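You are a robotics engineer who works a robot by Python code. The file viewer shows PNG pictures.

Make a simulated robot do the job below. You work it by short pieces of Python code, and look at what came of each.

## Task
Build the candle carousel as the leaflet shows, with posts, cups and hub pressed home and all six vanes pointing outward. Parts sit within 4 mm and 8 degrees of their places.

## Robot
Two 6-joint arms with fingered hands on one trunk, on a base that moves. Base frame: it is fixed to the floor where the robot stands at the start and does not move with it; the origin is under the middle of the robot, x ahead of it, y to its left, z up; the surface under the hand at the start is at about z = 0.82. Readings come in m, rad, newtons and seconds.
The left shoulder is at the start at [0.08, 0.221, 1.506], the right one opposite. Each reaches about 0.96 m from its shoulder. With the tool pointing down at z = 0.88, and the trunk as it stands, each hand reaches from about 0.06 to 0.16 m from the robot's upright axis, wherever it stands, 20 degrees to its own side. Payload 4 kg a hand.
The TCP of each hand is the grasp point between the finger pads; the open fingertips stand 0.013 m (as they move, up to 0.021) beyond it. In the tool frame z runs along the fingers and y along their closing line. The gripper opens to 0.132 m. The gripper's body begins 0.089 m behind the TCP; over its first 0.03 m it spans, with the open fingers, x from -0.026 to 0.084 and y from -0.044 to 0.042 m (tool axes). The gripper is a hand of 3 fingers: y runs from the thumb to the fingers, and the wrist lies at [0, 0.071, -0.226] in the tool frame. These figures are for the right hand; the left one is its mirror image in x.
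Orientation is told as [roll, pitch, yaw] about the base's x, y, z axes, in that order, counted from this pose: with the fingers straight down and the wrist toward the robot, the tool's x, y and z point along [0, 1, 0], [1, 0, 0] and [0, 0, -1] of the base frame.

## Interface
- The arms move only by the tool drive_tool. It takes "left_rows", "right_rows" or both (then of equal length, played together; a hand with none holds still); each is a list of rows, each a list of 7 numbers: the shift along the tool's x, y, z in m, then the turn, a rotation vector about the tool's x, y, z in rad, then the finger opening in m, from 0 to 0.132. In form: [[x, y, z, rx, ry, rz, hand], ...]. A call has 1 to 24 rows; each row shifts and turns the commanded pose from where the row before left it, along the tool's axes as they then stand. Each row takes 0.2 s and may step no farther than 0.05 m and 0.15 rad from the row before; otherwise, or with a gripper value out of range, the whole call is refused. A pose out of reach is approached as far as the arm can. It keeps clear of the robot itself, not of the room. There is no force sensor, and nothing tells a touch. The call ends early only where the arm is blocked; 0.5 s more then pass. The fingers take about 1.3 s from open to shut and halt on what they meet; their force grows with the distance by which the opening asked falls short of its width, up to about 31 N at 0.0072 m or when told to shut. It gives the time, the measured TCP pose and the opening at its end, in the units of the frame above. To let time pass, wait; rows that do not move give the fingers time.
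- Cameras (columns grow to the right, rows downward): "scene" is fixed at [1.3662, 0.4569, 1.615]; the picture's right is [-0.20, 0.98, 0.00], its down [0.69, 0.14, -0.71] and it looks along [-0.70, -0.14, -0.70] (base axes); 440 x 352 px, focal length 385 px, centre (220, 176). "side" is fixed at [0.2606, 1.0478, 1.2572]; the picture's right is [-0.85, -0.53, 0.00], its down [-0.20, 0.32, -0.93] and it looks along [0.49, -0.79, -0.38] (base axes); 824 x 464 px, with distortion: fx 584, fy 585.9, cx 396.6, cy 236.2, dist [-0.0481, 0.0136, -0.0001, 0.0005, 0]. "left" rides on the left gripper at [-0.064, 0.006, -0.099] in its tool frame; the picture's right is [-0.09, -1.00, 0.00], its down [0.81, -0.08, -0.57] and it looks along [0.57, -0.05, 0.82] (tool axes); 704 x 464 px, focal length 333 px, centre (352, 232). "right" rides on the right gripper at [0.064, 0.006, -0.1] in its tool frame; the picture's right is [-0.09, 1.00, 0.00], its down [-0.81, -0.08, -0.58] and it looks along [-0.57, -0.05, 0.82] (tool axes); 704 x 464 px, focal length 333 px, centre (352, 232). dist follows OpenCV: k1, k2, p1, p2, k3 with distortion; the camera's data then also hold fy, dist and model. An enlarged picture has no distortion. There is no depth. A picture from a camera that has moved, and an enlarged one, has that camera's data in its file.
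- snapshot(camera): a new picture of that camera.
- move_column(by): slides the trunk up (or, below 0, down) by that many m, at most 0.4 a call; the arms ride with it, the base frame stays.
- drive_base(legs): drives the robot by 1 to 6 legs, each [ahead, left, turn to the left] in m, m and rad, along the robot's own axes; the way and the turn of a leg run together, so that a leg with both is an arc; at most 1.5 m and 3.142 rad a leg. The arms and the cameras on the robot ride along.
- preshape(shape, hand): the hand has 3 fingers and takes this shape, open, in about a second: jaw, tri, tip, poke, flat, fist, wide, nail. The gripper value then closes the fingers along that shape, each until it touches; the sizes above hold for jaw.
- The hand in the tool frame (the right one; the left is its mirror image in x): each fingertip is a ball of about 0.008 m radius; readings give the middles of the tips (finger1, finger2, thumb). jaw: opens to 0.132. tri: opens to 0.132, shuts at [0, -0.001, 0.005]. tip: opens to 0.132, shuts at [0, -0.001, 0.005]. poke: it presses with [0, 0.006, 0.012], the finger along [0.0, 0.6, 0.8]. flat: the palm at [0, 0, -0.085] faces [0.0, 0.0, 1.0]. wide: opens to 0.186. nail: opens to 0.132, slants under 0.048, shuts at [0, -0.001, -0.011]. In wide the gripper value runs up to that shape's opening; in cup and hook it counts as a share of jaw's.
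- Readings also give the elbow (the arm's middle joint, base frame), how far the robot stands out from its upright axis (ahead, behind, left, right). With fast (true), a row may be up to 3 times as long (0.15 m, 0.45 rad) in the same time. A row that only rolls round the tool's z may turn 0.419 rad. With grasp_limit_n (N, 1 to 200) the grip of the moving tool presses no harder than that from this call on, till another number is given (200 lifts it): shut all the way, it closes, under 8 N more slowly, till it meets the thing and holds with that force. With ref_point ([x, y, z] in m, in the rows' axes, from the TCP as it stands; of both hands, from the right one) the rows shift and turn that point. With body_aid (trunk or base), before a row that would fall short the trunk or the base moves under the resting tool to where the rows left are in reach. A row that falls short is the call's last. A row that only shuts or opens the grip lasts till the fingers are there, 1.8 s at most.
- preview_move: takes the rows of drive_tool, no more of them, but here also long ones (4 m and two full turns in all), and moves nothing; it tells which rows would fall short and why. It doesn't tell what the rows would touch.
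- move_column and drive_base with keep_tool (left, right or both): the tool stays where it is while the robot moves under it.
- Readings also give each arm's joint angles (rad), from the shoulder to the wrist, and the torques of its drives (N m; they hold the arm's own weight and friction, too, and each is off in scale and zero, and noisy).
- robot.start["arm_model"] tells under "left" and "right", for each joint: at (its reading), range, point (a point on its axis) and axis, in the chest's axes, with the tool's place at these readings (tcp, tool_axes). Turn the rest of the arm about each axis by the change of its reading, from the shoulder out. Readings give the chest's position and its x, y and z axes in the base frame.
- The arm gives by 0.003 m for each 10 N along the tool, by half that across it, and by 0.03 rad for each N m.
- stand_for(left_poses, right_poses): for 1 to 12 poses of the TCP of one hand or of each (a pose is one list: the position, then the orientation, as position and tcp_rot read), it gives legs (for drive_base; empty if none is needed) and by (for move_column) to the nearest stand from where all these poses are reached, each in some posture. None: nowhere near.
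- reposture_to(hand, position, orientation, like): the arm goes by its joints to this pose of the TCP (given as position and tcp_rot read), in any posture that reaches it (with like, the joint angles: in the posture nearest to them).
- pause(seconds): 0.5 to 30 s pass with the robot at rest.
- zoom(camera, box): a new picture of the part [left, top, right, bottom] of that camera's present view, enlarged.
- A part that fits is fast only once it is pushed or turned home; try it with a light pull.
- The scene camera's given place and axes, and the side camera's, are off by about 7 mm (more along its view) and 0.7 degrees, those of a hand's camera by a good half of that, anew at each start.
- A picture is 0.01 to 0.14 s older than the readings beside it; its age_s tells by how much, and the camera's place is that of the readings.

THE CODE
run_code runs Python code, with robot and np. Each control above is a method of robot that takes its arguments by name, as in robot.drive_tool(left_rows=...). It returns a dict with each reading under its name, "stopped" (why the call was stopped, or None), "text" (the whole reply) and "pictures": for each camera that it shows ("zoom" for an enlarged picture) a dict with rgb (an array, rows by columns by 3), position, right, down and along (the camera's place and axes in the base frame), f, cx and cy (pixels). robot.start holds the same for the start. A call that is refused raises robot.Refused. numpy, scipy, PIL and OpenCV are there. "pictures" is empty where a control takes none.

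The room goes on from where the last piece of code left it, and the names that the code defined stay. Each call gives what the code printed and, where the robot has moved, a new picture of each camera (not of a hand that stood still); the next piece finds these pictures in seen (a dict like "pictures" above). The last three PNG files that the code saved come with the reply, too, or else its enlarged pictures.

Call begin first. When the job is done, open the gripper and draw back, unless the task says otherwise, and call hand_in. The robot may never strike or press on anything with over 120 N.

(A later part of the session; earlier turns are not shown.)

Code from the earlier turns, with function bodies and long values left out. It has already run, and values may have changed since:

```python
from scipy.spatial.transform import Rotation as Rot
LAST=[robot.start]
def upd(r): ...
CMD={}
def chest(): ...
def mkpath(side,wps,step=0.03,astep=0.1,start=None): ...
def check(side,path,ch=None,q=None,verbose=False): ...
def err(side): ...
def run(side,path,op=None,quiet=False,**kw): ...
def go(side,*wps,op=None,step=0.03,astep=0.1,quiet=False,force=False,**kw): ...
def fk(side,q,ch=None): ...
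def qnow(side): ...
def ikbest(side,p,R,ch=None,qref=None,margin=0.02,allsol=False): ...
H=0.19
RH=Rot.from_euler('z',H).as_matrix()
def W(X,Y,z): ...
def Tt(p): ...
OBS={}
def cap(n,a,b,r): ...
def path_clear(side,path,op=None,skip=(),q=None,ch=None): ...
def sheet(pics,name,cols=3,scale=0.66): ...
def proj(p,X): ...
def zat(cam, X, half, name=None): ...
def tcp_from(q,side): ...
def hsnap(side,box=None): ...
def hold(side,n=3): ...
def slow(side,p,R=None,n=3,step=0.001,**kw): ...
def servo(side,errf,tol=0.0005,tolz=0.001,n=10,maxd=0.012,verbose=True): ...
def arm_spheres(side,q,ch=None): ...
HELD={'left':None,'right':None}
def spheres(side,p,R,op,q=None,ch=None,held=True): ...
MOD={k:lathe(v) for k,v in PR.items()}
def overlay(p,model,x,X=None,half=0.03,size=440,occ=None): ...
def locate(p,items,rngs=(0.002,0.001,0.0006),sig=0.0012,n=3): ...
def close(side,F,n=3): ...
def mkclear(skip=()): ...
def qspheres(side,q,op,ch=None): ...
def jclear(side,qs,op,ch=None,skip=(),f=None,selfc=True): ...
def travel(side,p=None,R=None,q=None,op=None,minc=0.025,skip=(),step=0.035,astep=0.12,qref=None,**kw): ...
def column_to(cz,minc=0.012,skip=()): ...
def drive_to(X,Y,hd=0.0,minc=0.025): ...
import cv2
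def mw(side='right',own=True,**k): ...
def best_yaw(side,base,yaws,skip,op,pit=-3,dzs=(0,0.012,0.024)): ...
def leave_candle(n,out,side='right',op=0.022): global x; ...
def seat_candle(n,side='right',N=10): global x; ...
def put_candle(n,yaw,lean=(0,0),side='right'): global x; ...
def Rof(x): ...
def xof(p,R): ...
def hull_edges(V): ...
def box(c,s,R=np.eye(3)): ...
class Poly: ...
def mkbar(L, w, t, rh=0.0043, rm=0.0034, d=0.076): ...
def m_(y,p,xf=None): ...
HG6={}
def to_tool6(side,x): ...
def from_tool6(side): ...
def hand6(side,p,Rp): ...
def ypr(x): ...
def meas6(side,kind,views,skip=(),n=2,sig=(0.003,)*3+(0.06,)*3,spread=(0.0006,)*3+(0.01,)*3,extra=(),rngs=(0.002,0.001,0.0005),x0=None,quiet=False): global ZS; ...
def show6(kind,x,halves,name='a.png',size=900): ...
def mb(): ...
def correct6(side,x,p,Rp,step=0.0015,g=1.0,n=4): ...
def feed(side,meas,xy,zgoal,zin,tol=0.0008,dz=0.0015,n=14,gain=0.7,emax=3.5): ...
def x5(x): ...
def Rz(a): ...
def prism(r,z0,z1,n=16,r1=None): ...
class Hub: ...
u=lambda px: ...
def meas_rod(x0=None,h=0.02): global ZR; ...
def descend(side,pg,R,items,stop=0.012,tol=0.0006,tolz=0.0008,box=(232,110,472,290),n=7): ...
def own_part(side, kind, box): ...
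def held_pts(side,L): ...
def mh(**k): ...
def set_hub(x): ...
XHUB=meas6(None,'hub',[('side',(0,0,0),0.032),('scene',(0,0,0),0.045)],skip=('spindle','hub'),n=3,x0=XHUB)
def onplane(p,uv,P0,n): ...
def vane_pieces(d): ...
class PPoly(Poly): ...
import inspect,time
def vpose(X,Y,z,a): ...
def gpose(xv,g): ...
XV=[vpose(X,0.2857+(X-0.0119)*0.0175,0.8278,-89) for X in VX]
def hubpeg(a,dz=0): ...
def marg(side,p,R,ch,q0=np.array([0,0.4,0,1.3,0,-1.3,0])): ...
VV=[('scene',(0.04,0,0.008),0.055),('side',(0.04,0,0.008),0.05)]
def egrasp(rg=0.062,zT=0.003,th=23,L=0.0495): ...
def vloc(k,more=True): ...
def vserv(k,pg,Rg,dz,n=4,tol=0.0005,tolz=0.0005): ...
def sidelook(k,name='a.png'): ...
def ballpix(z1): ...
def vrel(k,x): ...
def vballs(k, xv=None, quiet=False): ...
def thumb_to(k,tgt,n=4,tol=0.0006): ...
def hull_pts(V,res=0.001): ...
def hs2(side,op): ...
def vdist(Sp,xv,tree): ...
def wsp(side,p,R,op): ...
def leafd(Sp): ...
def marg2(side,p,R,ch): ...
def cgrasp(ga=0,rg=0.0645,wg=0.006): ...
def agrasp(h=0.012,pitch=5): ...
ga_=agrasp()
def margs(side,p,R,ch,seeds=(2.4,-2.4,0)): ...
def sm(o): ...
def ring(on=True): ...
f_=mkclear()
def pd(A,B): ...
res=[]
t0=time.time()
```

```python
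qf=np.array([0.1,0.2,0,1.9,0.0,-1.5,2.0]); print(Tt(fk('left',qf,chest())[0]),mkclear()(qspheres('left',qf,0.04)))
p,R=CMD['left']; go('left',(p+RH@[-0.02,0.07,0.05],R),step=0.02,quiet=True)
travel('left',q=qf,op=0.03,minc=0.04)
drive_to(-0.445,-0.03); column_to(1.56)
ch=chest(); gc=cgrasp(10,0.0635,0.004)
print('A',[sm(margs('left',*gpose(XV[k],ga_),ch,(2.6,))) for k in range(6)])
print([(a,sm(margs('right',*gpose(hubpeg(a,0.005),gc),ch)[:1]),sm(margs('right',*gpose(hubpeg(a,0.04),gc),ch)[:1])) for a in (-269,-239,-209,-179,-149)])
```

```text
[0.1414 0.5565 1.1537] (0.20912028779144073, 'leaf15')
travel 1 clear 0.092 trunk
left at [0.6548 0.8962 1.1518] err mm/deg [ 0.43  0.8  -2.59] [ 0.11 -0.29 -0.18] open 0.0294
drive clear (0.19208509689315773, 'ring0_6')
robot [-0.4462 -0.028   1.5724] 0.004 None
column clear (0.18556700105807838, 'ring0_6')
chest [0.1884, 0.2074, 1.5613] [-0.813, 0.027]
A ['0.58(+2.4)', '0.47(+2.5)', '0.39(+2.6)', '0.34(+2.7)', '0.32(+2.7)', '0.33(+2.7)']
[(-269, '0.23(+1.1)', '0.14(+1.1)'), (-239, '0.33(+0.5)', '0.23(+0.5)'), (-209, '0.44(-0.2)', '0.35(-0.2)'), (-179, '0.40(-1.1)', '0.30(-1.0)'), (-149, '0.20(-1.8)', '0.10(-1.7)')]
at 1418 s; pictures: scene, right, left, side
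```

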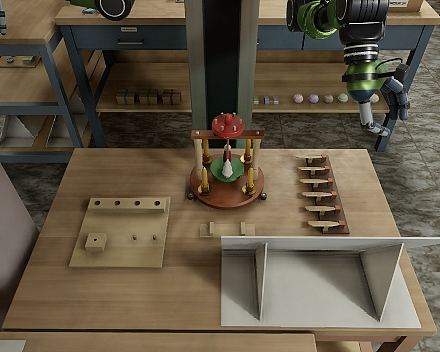

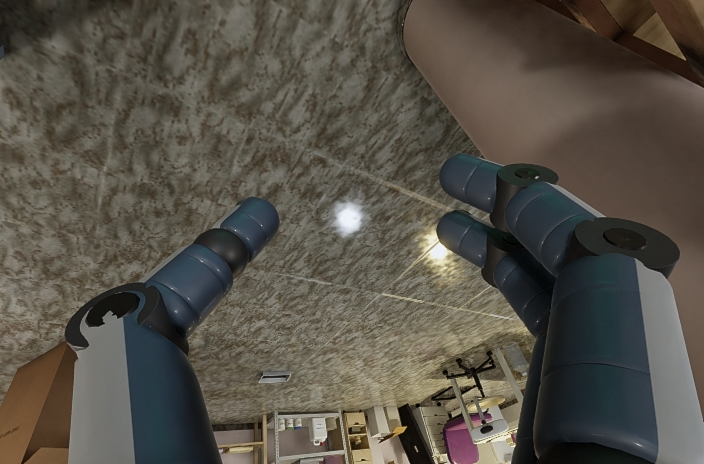

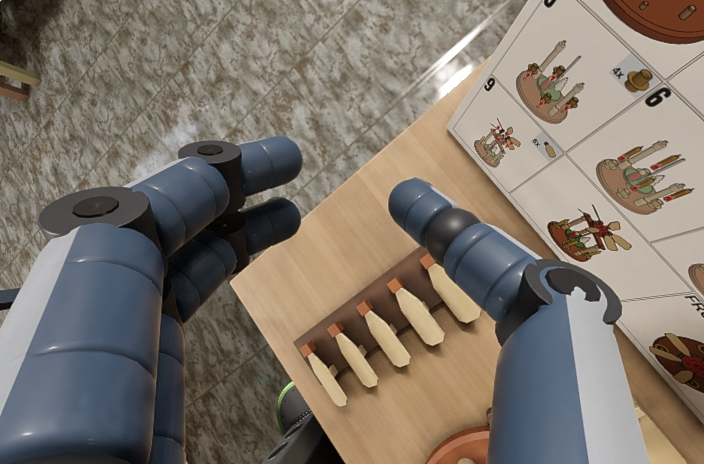

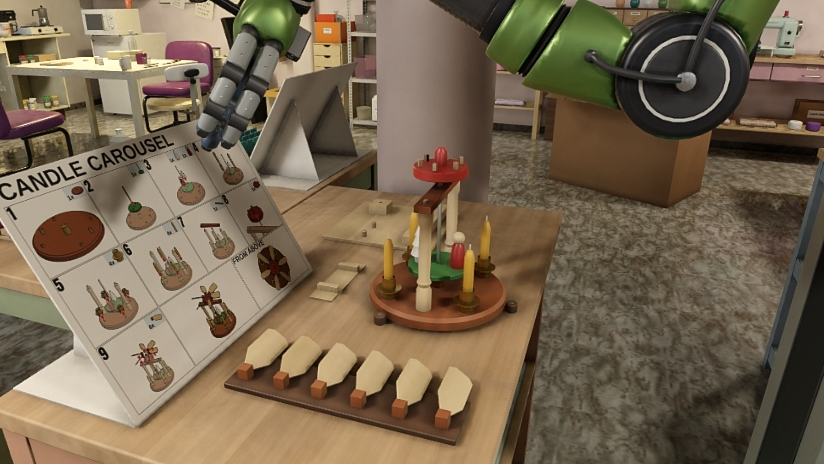

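```python
ga_=agrasp(0.0115,5)
def aapproach(k):
    pg,Rg=gpose(XV[k],ga_); q=ikbest('left',pg+[0,0,0.06],Rg,qref=np.array([0,0.4,0,1.3,0,-1.4,2.6]))
    print('clear',path_clear('left',[(pg+[0,0,d],Rg) for d in (0.06,0.03,0)],0.02,skip=('v','table'),q=q),'leaf',round(leafd(wsp('left',pg,Rg,0.02)),3))
    travel('left',pg+[0,0,0.06],Rg,q=q,op=0.021,minc=0.025)
    go('left',(pg+[0,0,0.022],Rg),step=0.008,quiet=True); hold('left',2)
    return pg,Rg
pg,Rg=aapproach(5)
ABOX=[200,130,520,341]
def aballs(k,nb,quiet=False,box=None):
    hp=hsnap('left',box or ABOX); items=[(MOD['vane'],XV[j]) for j in [k]+nb]
    q,dd,info=locate(hp,items,rngs=(0.003,0.0015,0.0006)); P,R=tcp_from(q,'left'); aballs.q=q
    Rv=Rof(XV[k]); e=(P+R[:,2]*0.0045-XV[k][:3])@Rv-(ga_[0]+ga_[1][:,2]*0.0045)
    if not quiet: print('  off',(e*1000).round(1),'rot',np.degrees(Rot.from_matrix(Rv.T@R@ga_[1].T).as_rotvec()).round(1),'vis-read',(dd[:3]*1000).round(1),info['inl'],info['n'],'err',err('left')[0].round(1))
    return e
e=aballs(5,[4])
sheet([overlay(aballs.q,MOD['vane'],XV[5],XV[5][:3]+Rof(XV[5])@[0.02,0,0.01],0.06,900)],'a.png',cols=1,scale=1)
```

```text
clear ((0.0334, 'leaf11', 2), np.float64(2.1681871708864354e-08)) leaf 0.038
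travel 1 clear 0.041 v5
left at [0.7271 0.6339 0.9039] err mm/deg [ 0.91 -1.25 -0.22] [ 0.14  0.26 -0.08] open 0.0214
  off [-0.3  0.4 19.8] rot [-0.2  0.2  0.1] vis-read [ 0.3 -0.1 -0.9] [0.85] [94] err [ 0.   0.4 -1.2]
at 1423 s; pictures: scene, left, side, a.png
```

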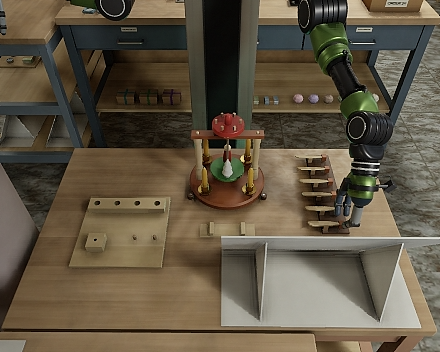

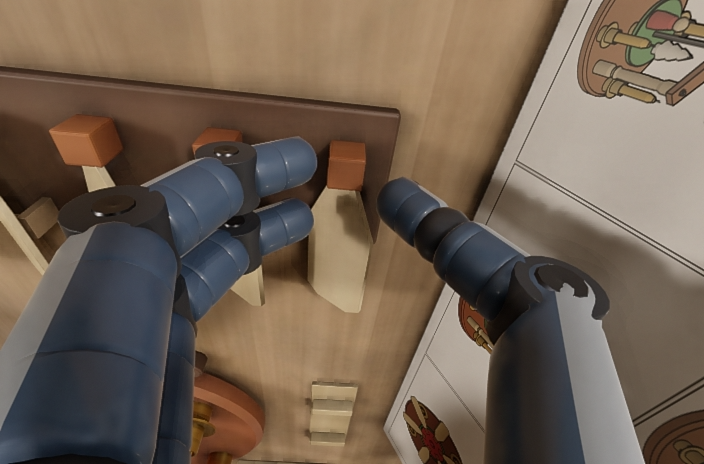

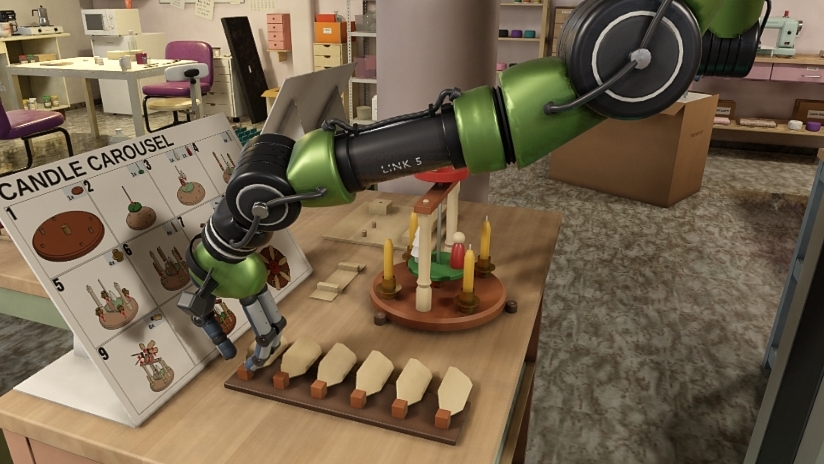

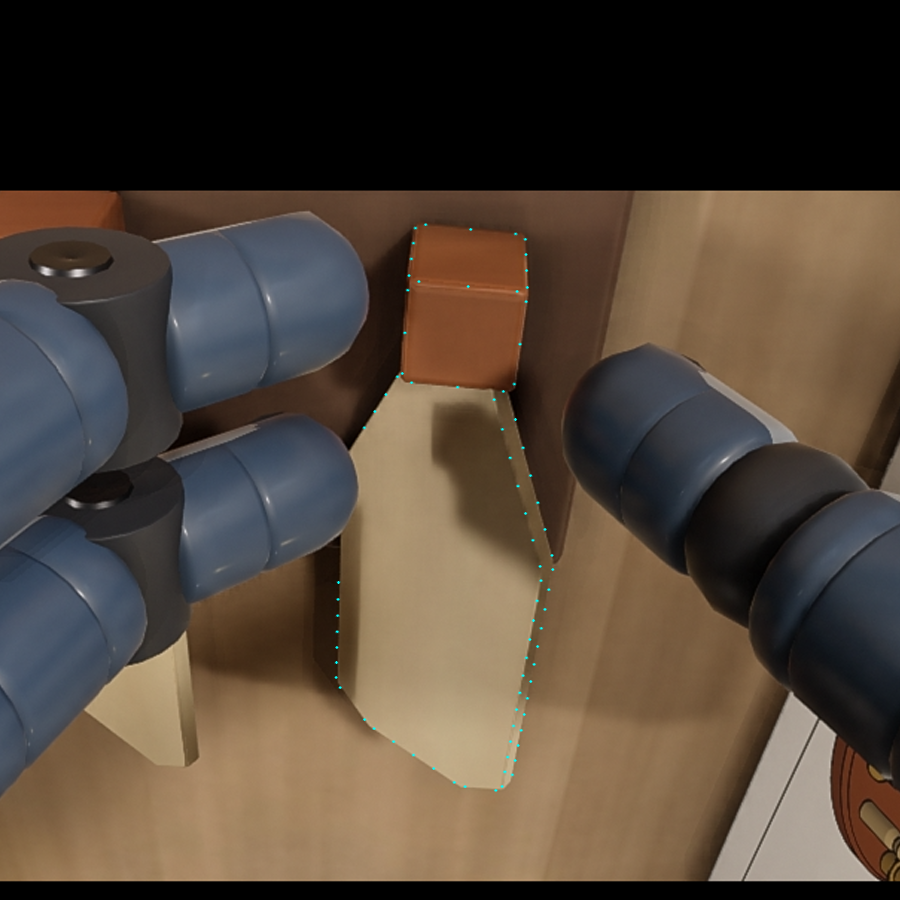

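```python
def aservo(k,nb,dz=0.0,n=5,tol=0.0006,tolz=0.0007):
    Rv=Rof(XV[k])
    return servo('left',lambda:Rv@(aballs(k,nb)-[0,0,dz]),tol=tol,tolz=tolz,n=n,verbose=False)
slow('left',CMD['left'][0]-Rof(XV[5])@(e-[0,0,0.003]),step=0.002)
print(aservo(5,[4],0.0))
def alook(k,name='a.png'):
    z1=zat('side',XV[k][:3]+[0,0,0.012],0.025); z2=zat('scene',XV[k][:3]+[0,0,0.012],0.025); hp=hsnap('left',[270,130,440,242])
    P,R=tcp_from(aballs.q,'left'); o=LAST[0]['left_opening']; ims=[]
    for z_ in (z1,z2):
        im=z_['rgb'].copy()
        for t in ([-0.012,o/2+0.0078,0.005],[0.012,o/2+0.0078,0.005],[0,-o/2-0.0088,0.004]):
            X=P+R@t; c=proj(z_,X)[0]; cv2.circle(im,(int(c[0]),int(c[1])),int(0.0085*z_['f']/((X-z_['position'])@z_['along'])),(255,0,0),1)
        ims.append(im)
    sheet([ims[0],hp,ims[1]],name,cols=2,scale=1.15)
alook(5)
```

```text
off [0.4 1.7 4.4] rot [-0.2  0.2  0.2] vis-read [ 2.2  1.9 -0.4] [0.87] [94] err [-0.2 -1.5 -0.4]
  off [1.1 0.5 0.9] rot [-0.3  0.2  0. ] vis-read [ 0.4  1.  -0.7] [0.88] [91] err [ 2.4 -1.6  0.9]
  off [ 0.2 -0.3 -0.4] rot [-0.3  0.2  0. ] vis-read [ 1.  -0.3 -0.9] [0.87] [93] err [ 1.3 -0.4  0.4]
True
at 1428 s; pictures: scene, left, side, a.png
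```

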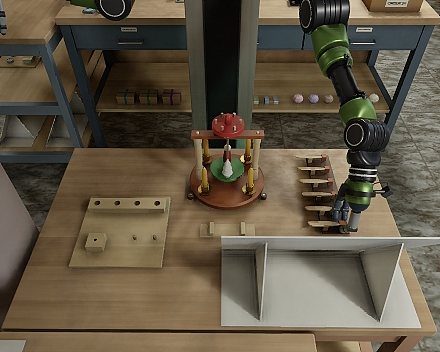

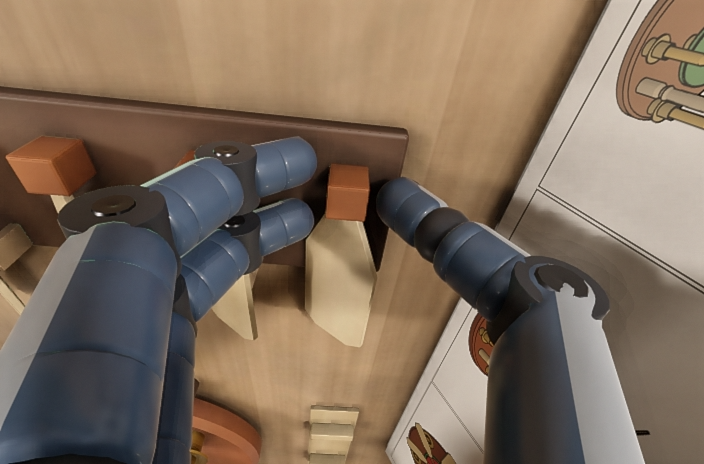

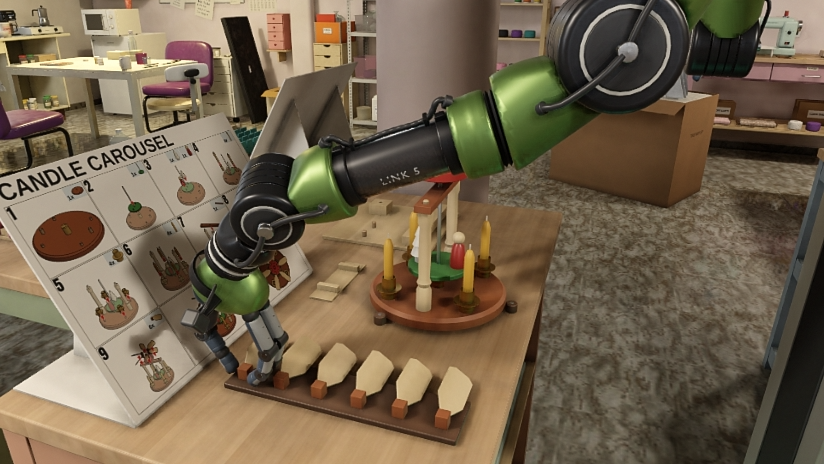

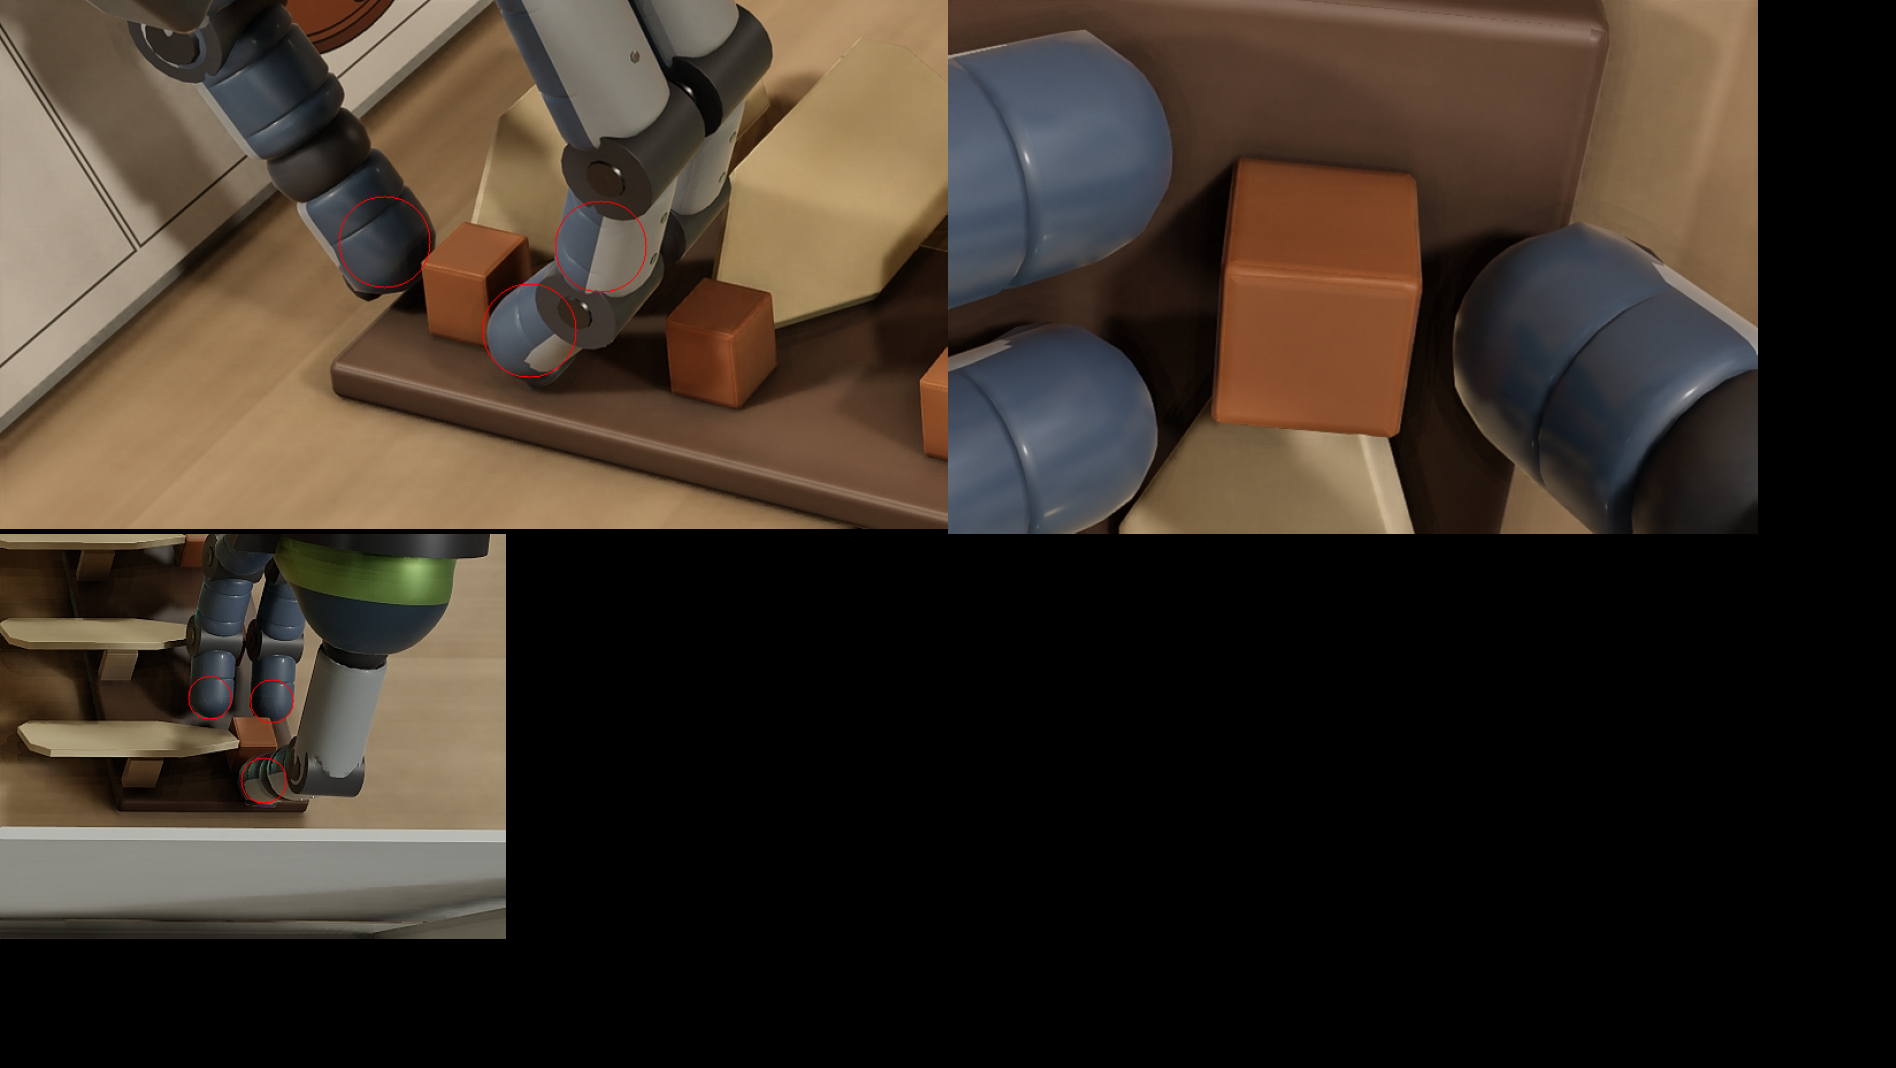

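```python
close('left',4); HG6['left']=to_tool6('left',XV[5])
def inhand(side='left',box=ABOX):
    g_=own_part(side,'vane',box); HG6[side]=g_
    ref=ga_ if side=='left' else gc
    # deviation from the nominal grasp, in the vane's frame
    Rt=g_[1].T; pt=-Rt@g_[0]
    print('   tool in vane: d',((pt-ref[0])*1000).round(1),'rot',np.degrees(Rot.from_matrix(Rt@ref[1].T).as_rotvec()).round(1),LAST[0][side+'_opening'])
    return g_
HG6['left']=(-ga_[1].T@ga_[0],ga_[1].T)
inhand()
slow('left',CMD['left'][0]+[0,0,0.005],step=0.001); hold('left',3); inhand(); alook(5)
```

```text
closed 0.0106 [[-0.0117, 0.012, 0.0051], [0.0123, 0.013, 0.0044], [0.0003, -0.0141, 0.0044]]
   in hand [-0.2 -0.1 15.7] z axis [ 0.072  0.053 -0.996] [0.89] [61]
   tool in vane: d [-0.5  0.3 -0.3] rot [-3.   0.9 -2.4] 0.0106
   in hand [-0.1  0.1 15.6] z axis [ 0.062  0.089 -0.994] [0.83] [59]
   tool in vane: d [-0.3  1.1 -0.5] rot [-5.   1.7 -5.9] 0.0105
at 1432 s; pictures: scene, left, side, a.png
```

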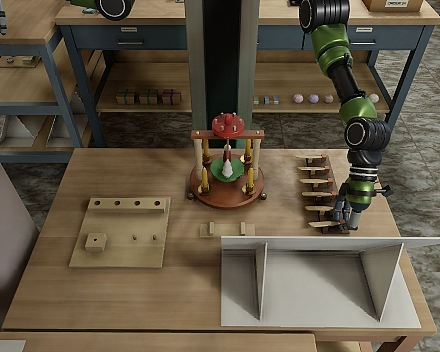

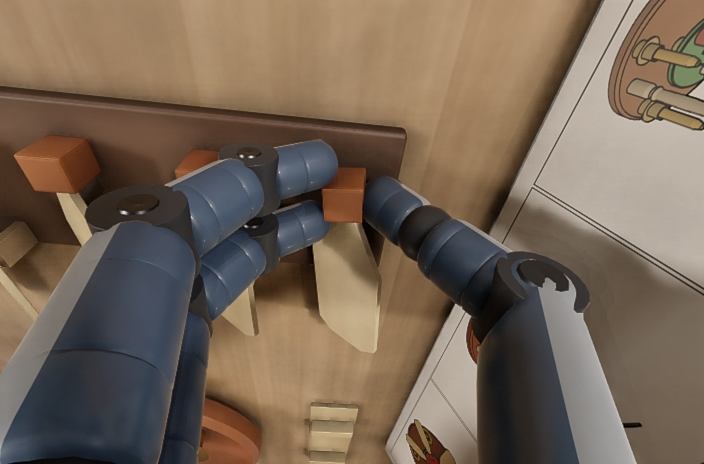

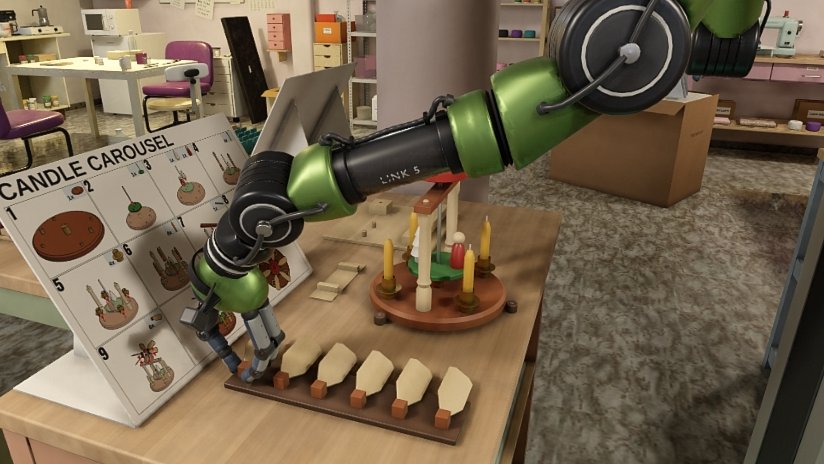

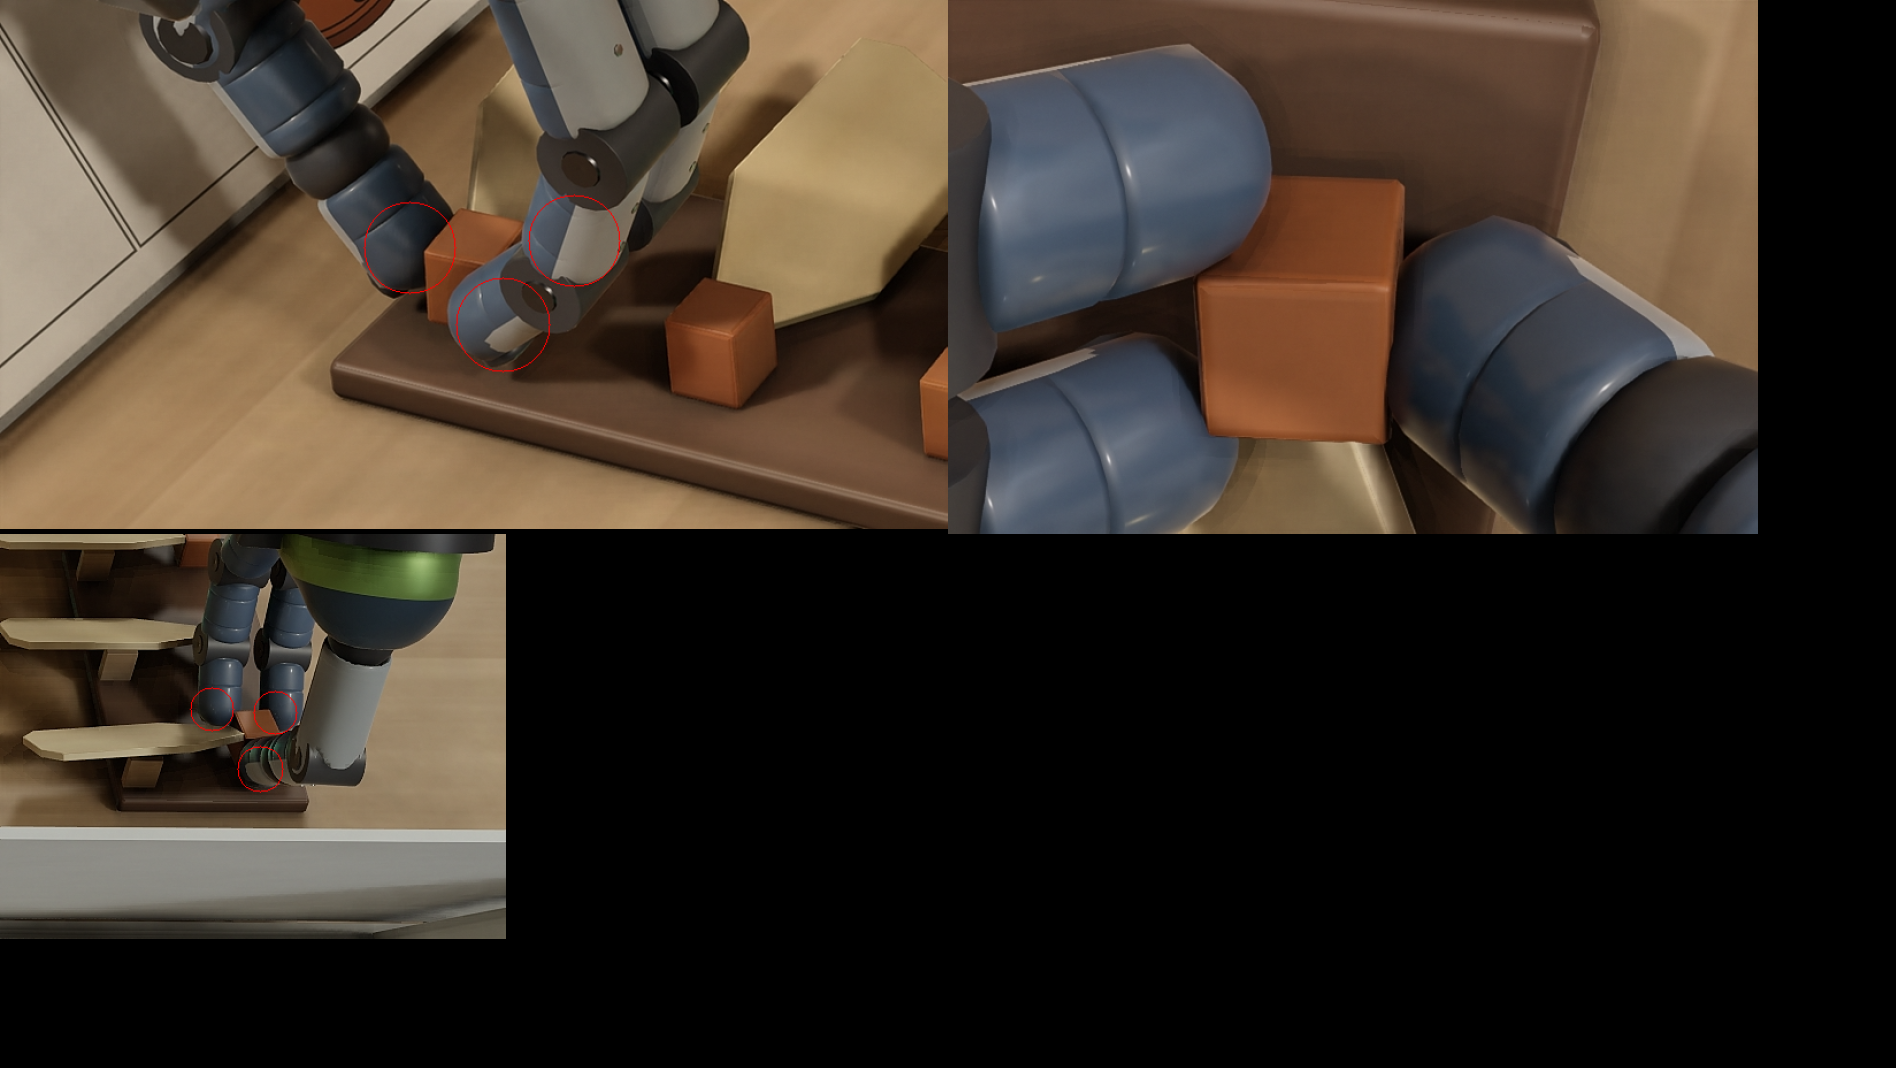

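```python
slow('left',CMD['left'][0]+[0,0,0.004],step=0.001); inhand()
slow('left',CMD['left'][0]+[0,0,0.004],step=0.001); inhand()
for i in range(3): upd(robot.pause(seconds=4)); inhand()
alook(5)
```

```text
in hand [-0.7  1.1 14.8] z axis [ 0.097  0.086 -0.992] [0.87] [61]
   tool in vane: d [ 0.   2.  -1.4] rot [-5.  -0.2 -8.7] 0.0105
   in hand [-0.6  1.4 14.6] z axis [ 0.096  0.089 -0.991] [0.87] [60]
   tool in vane: d [ 0.1  2.3 -1.6] rot [ -5.1  -0.1 -10.4] 0.0104
   in hand [-0.2  1.4 14.8] z axis [ 0.08   0.085 -0.993] [0.85] [59]
   tool in vane: d [-0.   2.3 -1.4] rot [ -4.8   0.9 -11.5] 0.0106
   in hand [ 0.   1.4 15.2] z axis [ 0.078  0.083 -0.994] [0.81] [59]
   tool in vane: d [-0.3  2.3 -1. ] rot [ -4.7   1.  -11.4] 0.0106
   in hand [ 0.1  1.3 15.2] z axis [ 0.078  0.083 -0.994] [0.8] [59]
   tool in vane: d [-0.3  2.3 -1. ] rot [ -4.7   1.  -11.4] 0.0106
at 1446 s; pictures: scene, left, side, a.png
```

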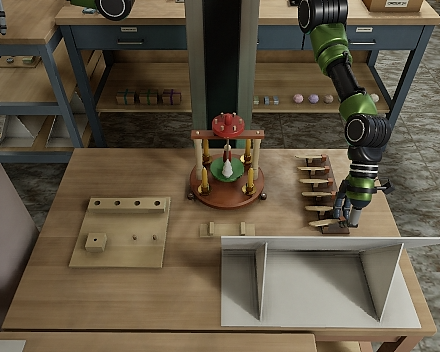

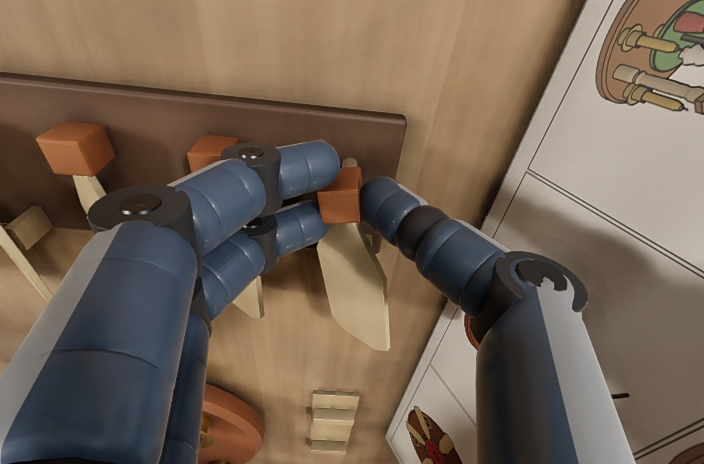

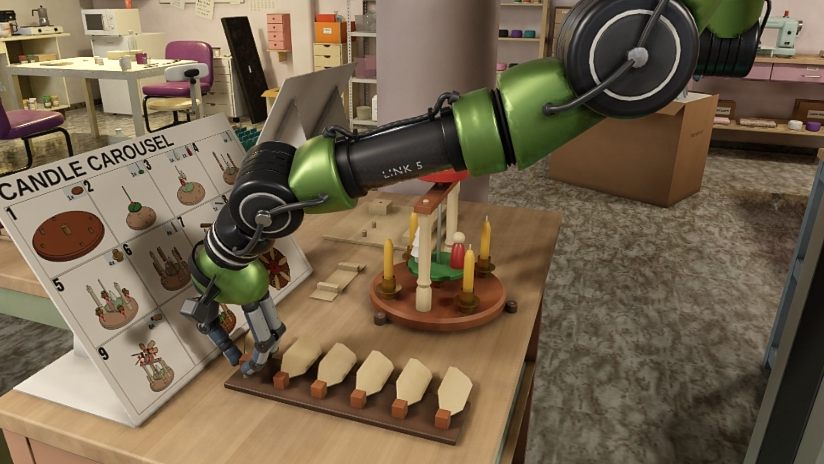

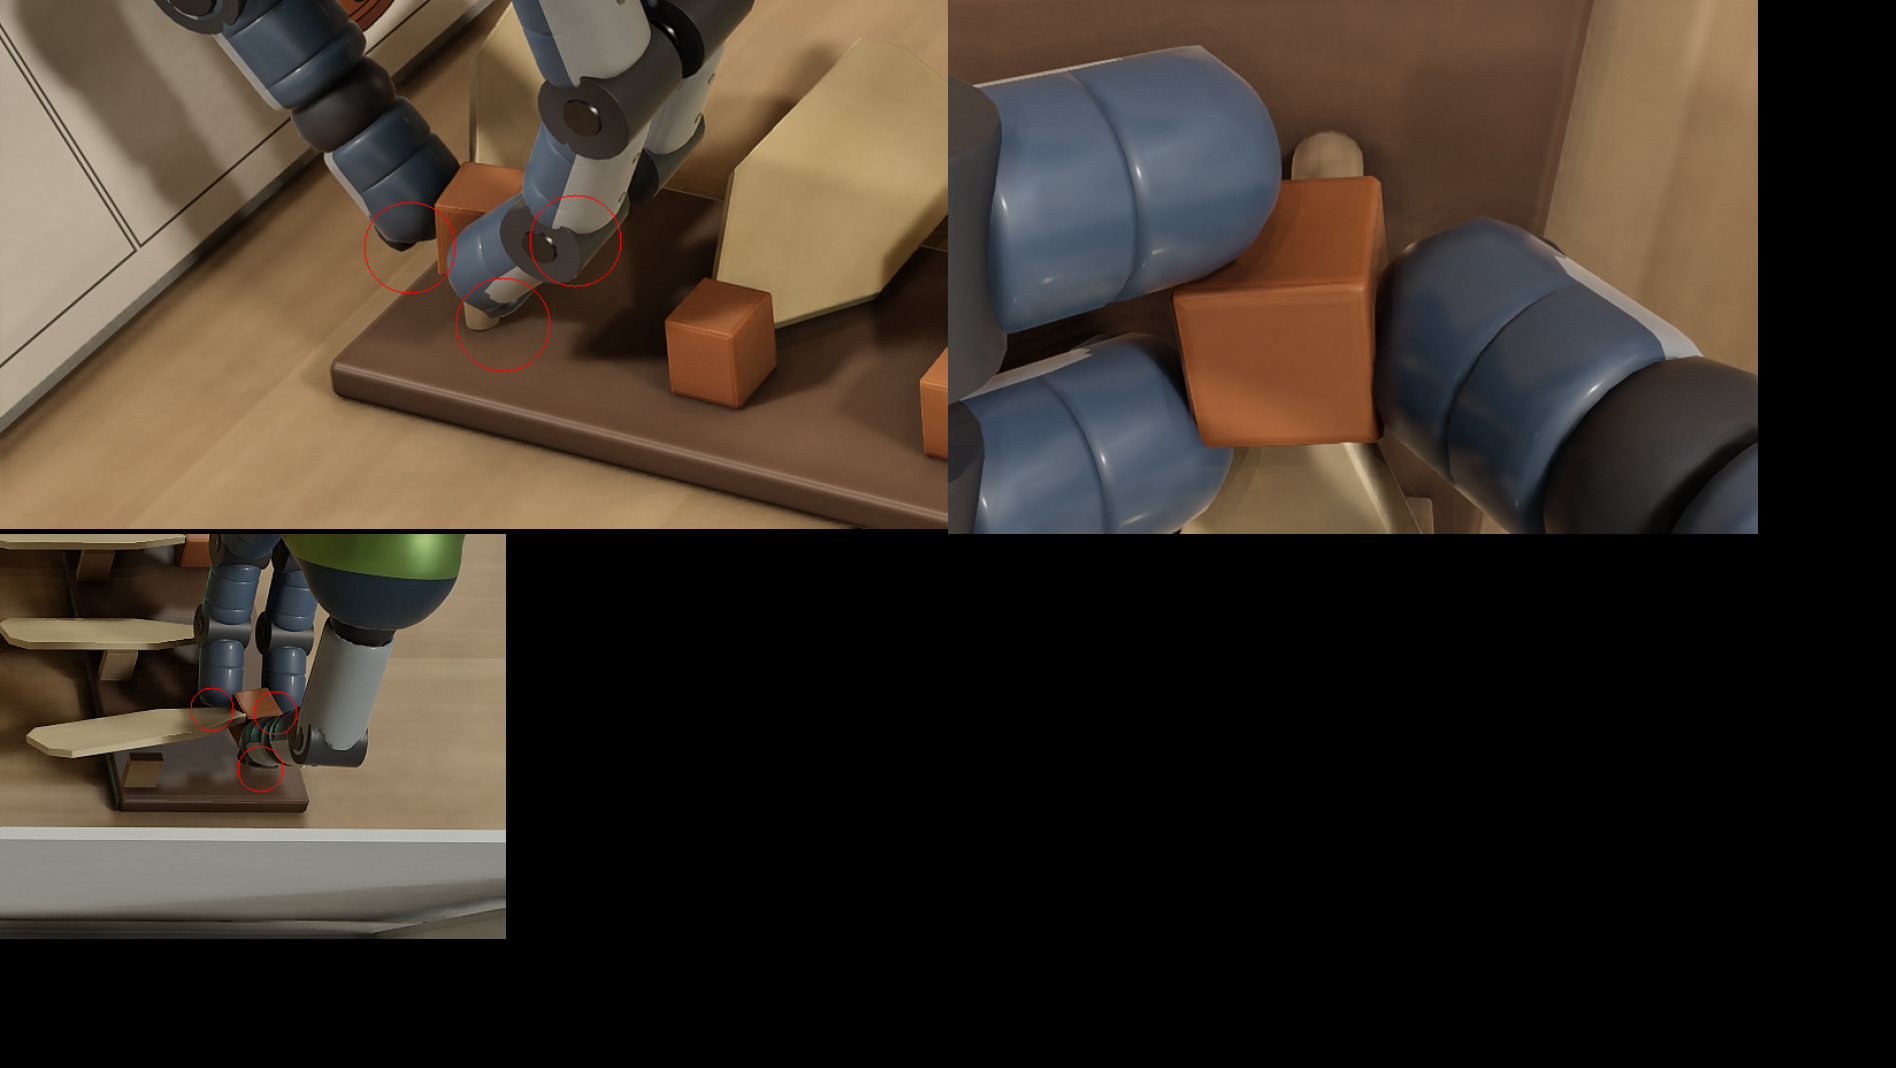

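```python
VS=np.array([[0,0,0.0075,0.0125]]+[[r,w*0.819,0.0102+w*0.574,0.009] for r in (0.02,0.035,0.05,0.065,0.078) for w in (-0.009,0.009)])
def sethold(side):
    g_=HG6[side]; HELD[side]=np.c_[VS[:,:3]@g_[1].T+g_[0],VS[:,3]]
sethold('left'); f_=mkclear(); ch=chest(); res=[]
for a in (-130,-140,-150):
  for (X,Y,z) in ((-0.01,0.35,0.94),(0.0,0.37,0.95),(-0.03,0.36,0.95),(0.03,0.36,0.96),(0.0,0.35,0.99),(0.0,0.36,1.02)):
    xv=vpose(X,Y,z,a); pl,Rl=hand6('left',xv[:3],Rof(xv)); pr,Rr=gpose(xv,gc)
    ml,ql=marg('left',pl,Rl,ch,np.array([0,0.4,0,1.3,0,-1.4,1.6])); mr,qr=marg('right',pr,Rr,ch,np.array([0,0.4,0,1.3,0,-1.4,-1.0]))
    if min(ml,mr)<0: print(a,X,Y,z,ml,mr); continue
    mb,qb=marg('right',pr-0.03*Rr[:,2],Rr,ch,qr)
    SL=spheres('left',pl,Rl,0.02,ql,ch,held=False); SR=spheres('right',pr,Rr,0.015,qr,ch); SB=spheres('right',pr-0.03*Rr[:,2],Rr,0.015,qb,ch)
    print(a,X,Y,z,'marg',round(ml,2),round(mr,2),'hands',round(pd(SL,SR),3),'arms',round(pd(SL[-25:],SR[-25:]),3),'obs',round(f_(SL)[0],3),round(f_(SR)[0],3),round(f_(SB)[0],3),f_(SB)[1],qr.round(1))
```

```text
-130 -0.01 0.35 0.94 0.37303704980771957 -1
-130 0.0 0.37 0.95 0.341674347983528 -1
-130 -0.03 0.36 0.95 marg 0.32 0.45 hands 0.031 arms 0.089 obs 0.113 0.055 0.045 ring0_5 [-0.8  0.7  0.   0.5  0.3 -1.1 -1.6]
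-130 0.03 0.36 0.96 0.36225092548184223 -1
-130 0.0 0.35 0.99 marg 0.27 0.62 hands 0.031 arms 0.089 obs 0.144 0.054 0.04 ring0_5 [-0.8  0.7  0.   0.7  0.3 -1.3 -1.6]
-130 0.0 0.36 1.02 marg 0.19 0.66 hands 0.031 arms 0.089 obs 0.176 0.074 0.066 ring0_5 [-0.8  0.7  0.   0.8  0.3 -1.3 -1.6]
-140 -0.01 0.35 0.94 marg 0.28 0.6 hands 0.031 arms 0.089 obs 0.097 0.038 0.025 ring0_4 [-0.8  0.6  0.   0.6  0.3 -1.1 -1.4]
-140 0.0 0.37 0.95 marg 0.25 0.4 hands 0.031 arms 0.089 obs 0.114 0.06 0.048 ring0_4 [-0.8  0.7  0.   0.4  0.3 -1.  -1.4]
-140 -0.03 0.36 0.95 marg 0.22 0.72 hands 0.031 arms 0.089 obs 0.112 0.054 0.04 ring0_5 [-0.9  0.6  0.   0.8  0.2 -1.2 -1.3]
-140 0.03 0.36 0.96 marg 0.27 0.18 hands 0.031 arms 0.089 obs 0.121 0.059 0.046 ring0_5 [-0.8  0.9  0.   0.2  0.3 -0.9 -1.5]
-140 0.0 0.35 0.99 marg 0.17 0.71 hands 0.031 arms 0.089 obs 0.144 0.054 0.041 ring0_4 [-0.8  0.6  0.   0.9  0.2 -1.3 -1.4]
-140 0.0 0.36 1.02 marg 0.1 0.64 hands 0.031 arms 0.089 obs 0.175 0.074 0.065 ring0_4 [-0.8  0.6  0.   1.   0.2 -1.4 -1.3]
-150 -0.01 0.35 0.94 marg 0.19 0.78 hands 0.031 arms 0.089 obs 0.097 0.041 0.027 ring0_5 [-0.9  0.5  0.   0.8  0.2 -1.1 -1.1]
-150 0.0 0.37 0.95 marg 0.16 0.66 hands 0.031 arms 0.089 obs 0.113 0.062 0.048 ring0_5 [-0.9  0.6  0.   0.7  0.2 -1.1 -1.1]
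-150 -0.03 0.36 0.95 marg 0.13 0.83 hands 0.031 arms 0.089 obs 0.111 0.058 0.043 ring0_5 [-0.9  0.5  0.   0.9  0.2 -1.2 -1.1]
-150 0.03 0.36 0.96 marg 0.18 0.62 hands 0.031 arms 0.089 obs 0.12 0.055 0.04 ring0_4 [-0.8  0.7  0.   0.7  0.2 -1.1 -1.2]
-150 0.0 0.35 0.99 marg 0.08 0.71 hands 0.031 arms 0.089 obs 0.143 0.056 0.039 ring0_5 [-0.9  0.5  0.   1.   0.2 -1.3 -1.1]
-150 0.0 0.36 1.02 marg 0.01 0.63 hands 0.031 arms 0.089 obs 0.175 0.076 0.064 ring0_5 [-0.9  0.5  0.   1.1  0.2 -1.4 -1.1]
at 1446 s; pictures: none, as the robot has not moved
```

```python
del OBS['v5']
XHO=vpose(-0.01,0.35,0.98,-135)
def to_handover():
    p,R=CMD['left']; pl,Rl=hand6('left',XHO[:3],Rof(XHO))
    wps=[(p+[0,0,0.045],R),(pl,Rl)]; path=mkpath('left',wps,0.012,0.05)
    print(path_clear('left',path[3:],0.011))
    go('left',*wps,step=0.012,astep=0.05,quiet=True); hold('left',2)
    return inhand()
to_handover()
x=meas6(None,'vane',VV,x0=from_tool6('left'),n=4); print('from hand',Tt(from_tool6('left')[:3]),ypr(from_tool6('left')))
show6('vane',x,[0.1,0.1],size=800)
```

```text
((0.0413, 'v4', 3), np.float64(8.658023579965567e-08))
   in hand [ 0.7  1.5 16. ] z axis [ 0.075  0.065 -0.995] [0.9] [61]
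   tool in vane: d [-0.9  2.4 -0.2] rot [ -3.6   1.1 -13.3] 0.0106
   vane [-0.0085  0.3493  0.9787] rot [  -0.      1.34 -132.7 ] [0.86, 0.68] [42, 60]
from hand [-0.0086  0.3495  0.9796] [  -0.22    0.94 -133.11]
at 1453 s; pictures: scene, left, side, a.png
```

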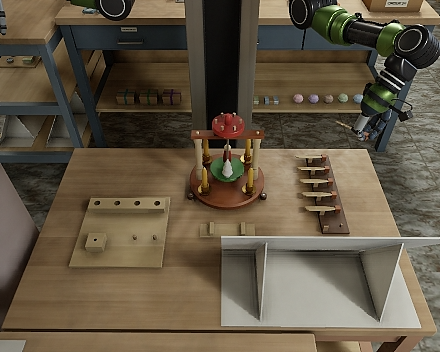

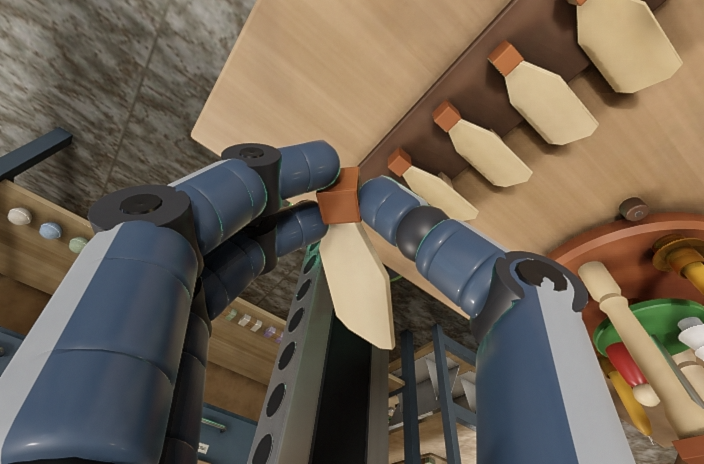

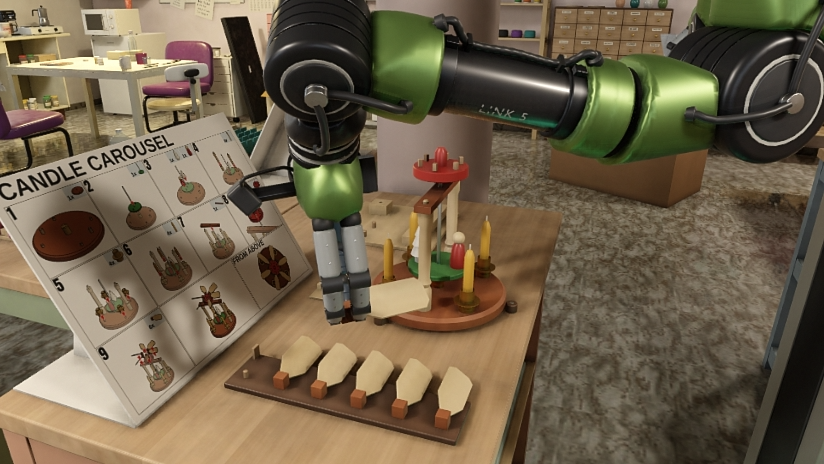

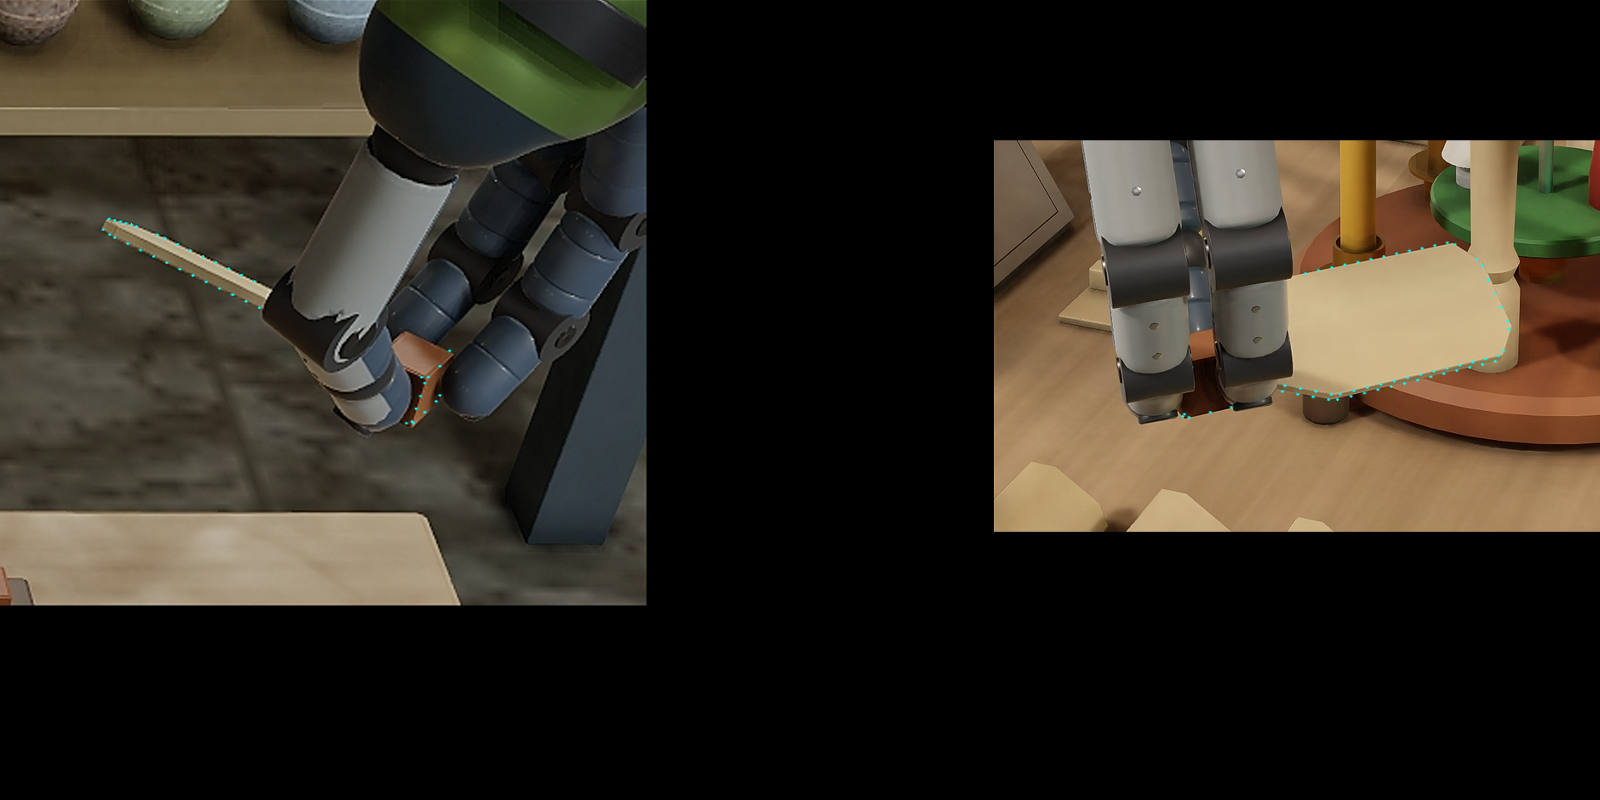

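```python
gc=cgrasp(10,0.059,0.004); XH=x.copy()
pr,Rr=gpose(XH,gc); pw=pr-0.04*Rr[:,2]; qw=ikbest('right',pw,Rr,qref=np.array([-0.8,0.6,0,0.8,0.3,-1.3,-1.5])); print(qw.round(2))
q1=np.array([0.3,0.15,0,2.0,-0.2,-1.6,-1.8]); q2=np.array([-0.6,0.25,0,1.75,0.2,-1.6,-1.5])
for q in (q1,q2): print(Tt(fk('right',q,chest())[0]),f_(qspheres('right',q,0.02)))
print(jclear('right',[qnow('right'),q1],0.02),jclear('right',[q1,q2],0.02),jclear('right',[q2,qw],0.02))
```

```text
[-0.75  0.61  0.    0.84  0.29 -1.34 -1.57]
[ 0.1247 -0.356   1.146 ] (0.09479509825315563, 'pillar')
[-0.0027  0.1638  1.1391] (0.055957671201732784, 'ring0_4')
(0.04386463823349998, 'pillar') (0.05379179189977759, 'ring0_3') (0.025050056159572072, 'other arm')
at 1453 s; pictures: none, as the robot has not moved
```

```python
q0=np.array([1.3,-0.1,0,2.2,-0.3,-1.6,-2.1]); q1=np.array([0.2,-0.05,0,2.15,-0.2,-1.6,-1.8])
print(jclear('right',[qnow('right'),q0],0.02),jclear('right',[q0,q1],0.02),jclear('right',[q1,q2],0.02))
travel('right',q=q0,op=0.02,minc=0.04); travel('right',q=q1,minc=0.04); travel('right',q=q2,minc=0.04)
QW=q2.copy()
travel('right',pw,Rr,q=qw,minc=0.02,step=0.02,astep=0.08); inhand()
```

```text
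(0.291137963308504, 'ring0_10') (0.1235328512339341, 'pillar') (0.0371172301223201, 'ring0_16')
travel 1 clear 0.284 pillar
right at [ 0.4868 -0.3332  1.1001] err mm/deg [-0.83  1.69  0.23] [ 0.25  0.06 -0.08] open 0.0204
travel 1 clear 0.125 pillar
right at [0.7319 0.049  1.1167] err mm/deg [-0.16  1.53  1.87] [ 0.07 -0.06 -0.03] open 0.0201
travel 2 clear 0.043 ring0_14
right at [0.5878 0.4896 1.1411] err mm/deg [-1.3   6.11  1.92] [-0.17 -0.02  0.03] open 0.0201
travel 1 clear 0.024 other arm
right at [0.5453 0.586  1.0147] err mm/deg [ 0.35  1.39 -0.92] [-0.12  0.15 -0.37] open 0.0201
   in hand [ 2.1  1.5 17.9] z axis [ 0.064  0.052 -0.997] [0.9] [61]
   tool in vane: d [-2.2  2.6  1.7] rot [ -2.8   1.7 -13.5] 0.0105
at 1465 s; pictures: scene, right, side, 2752_zoom.png
```

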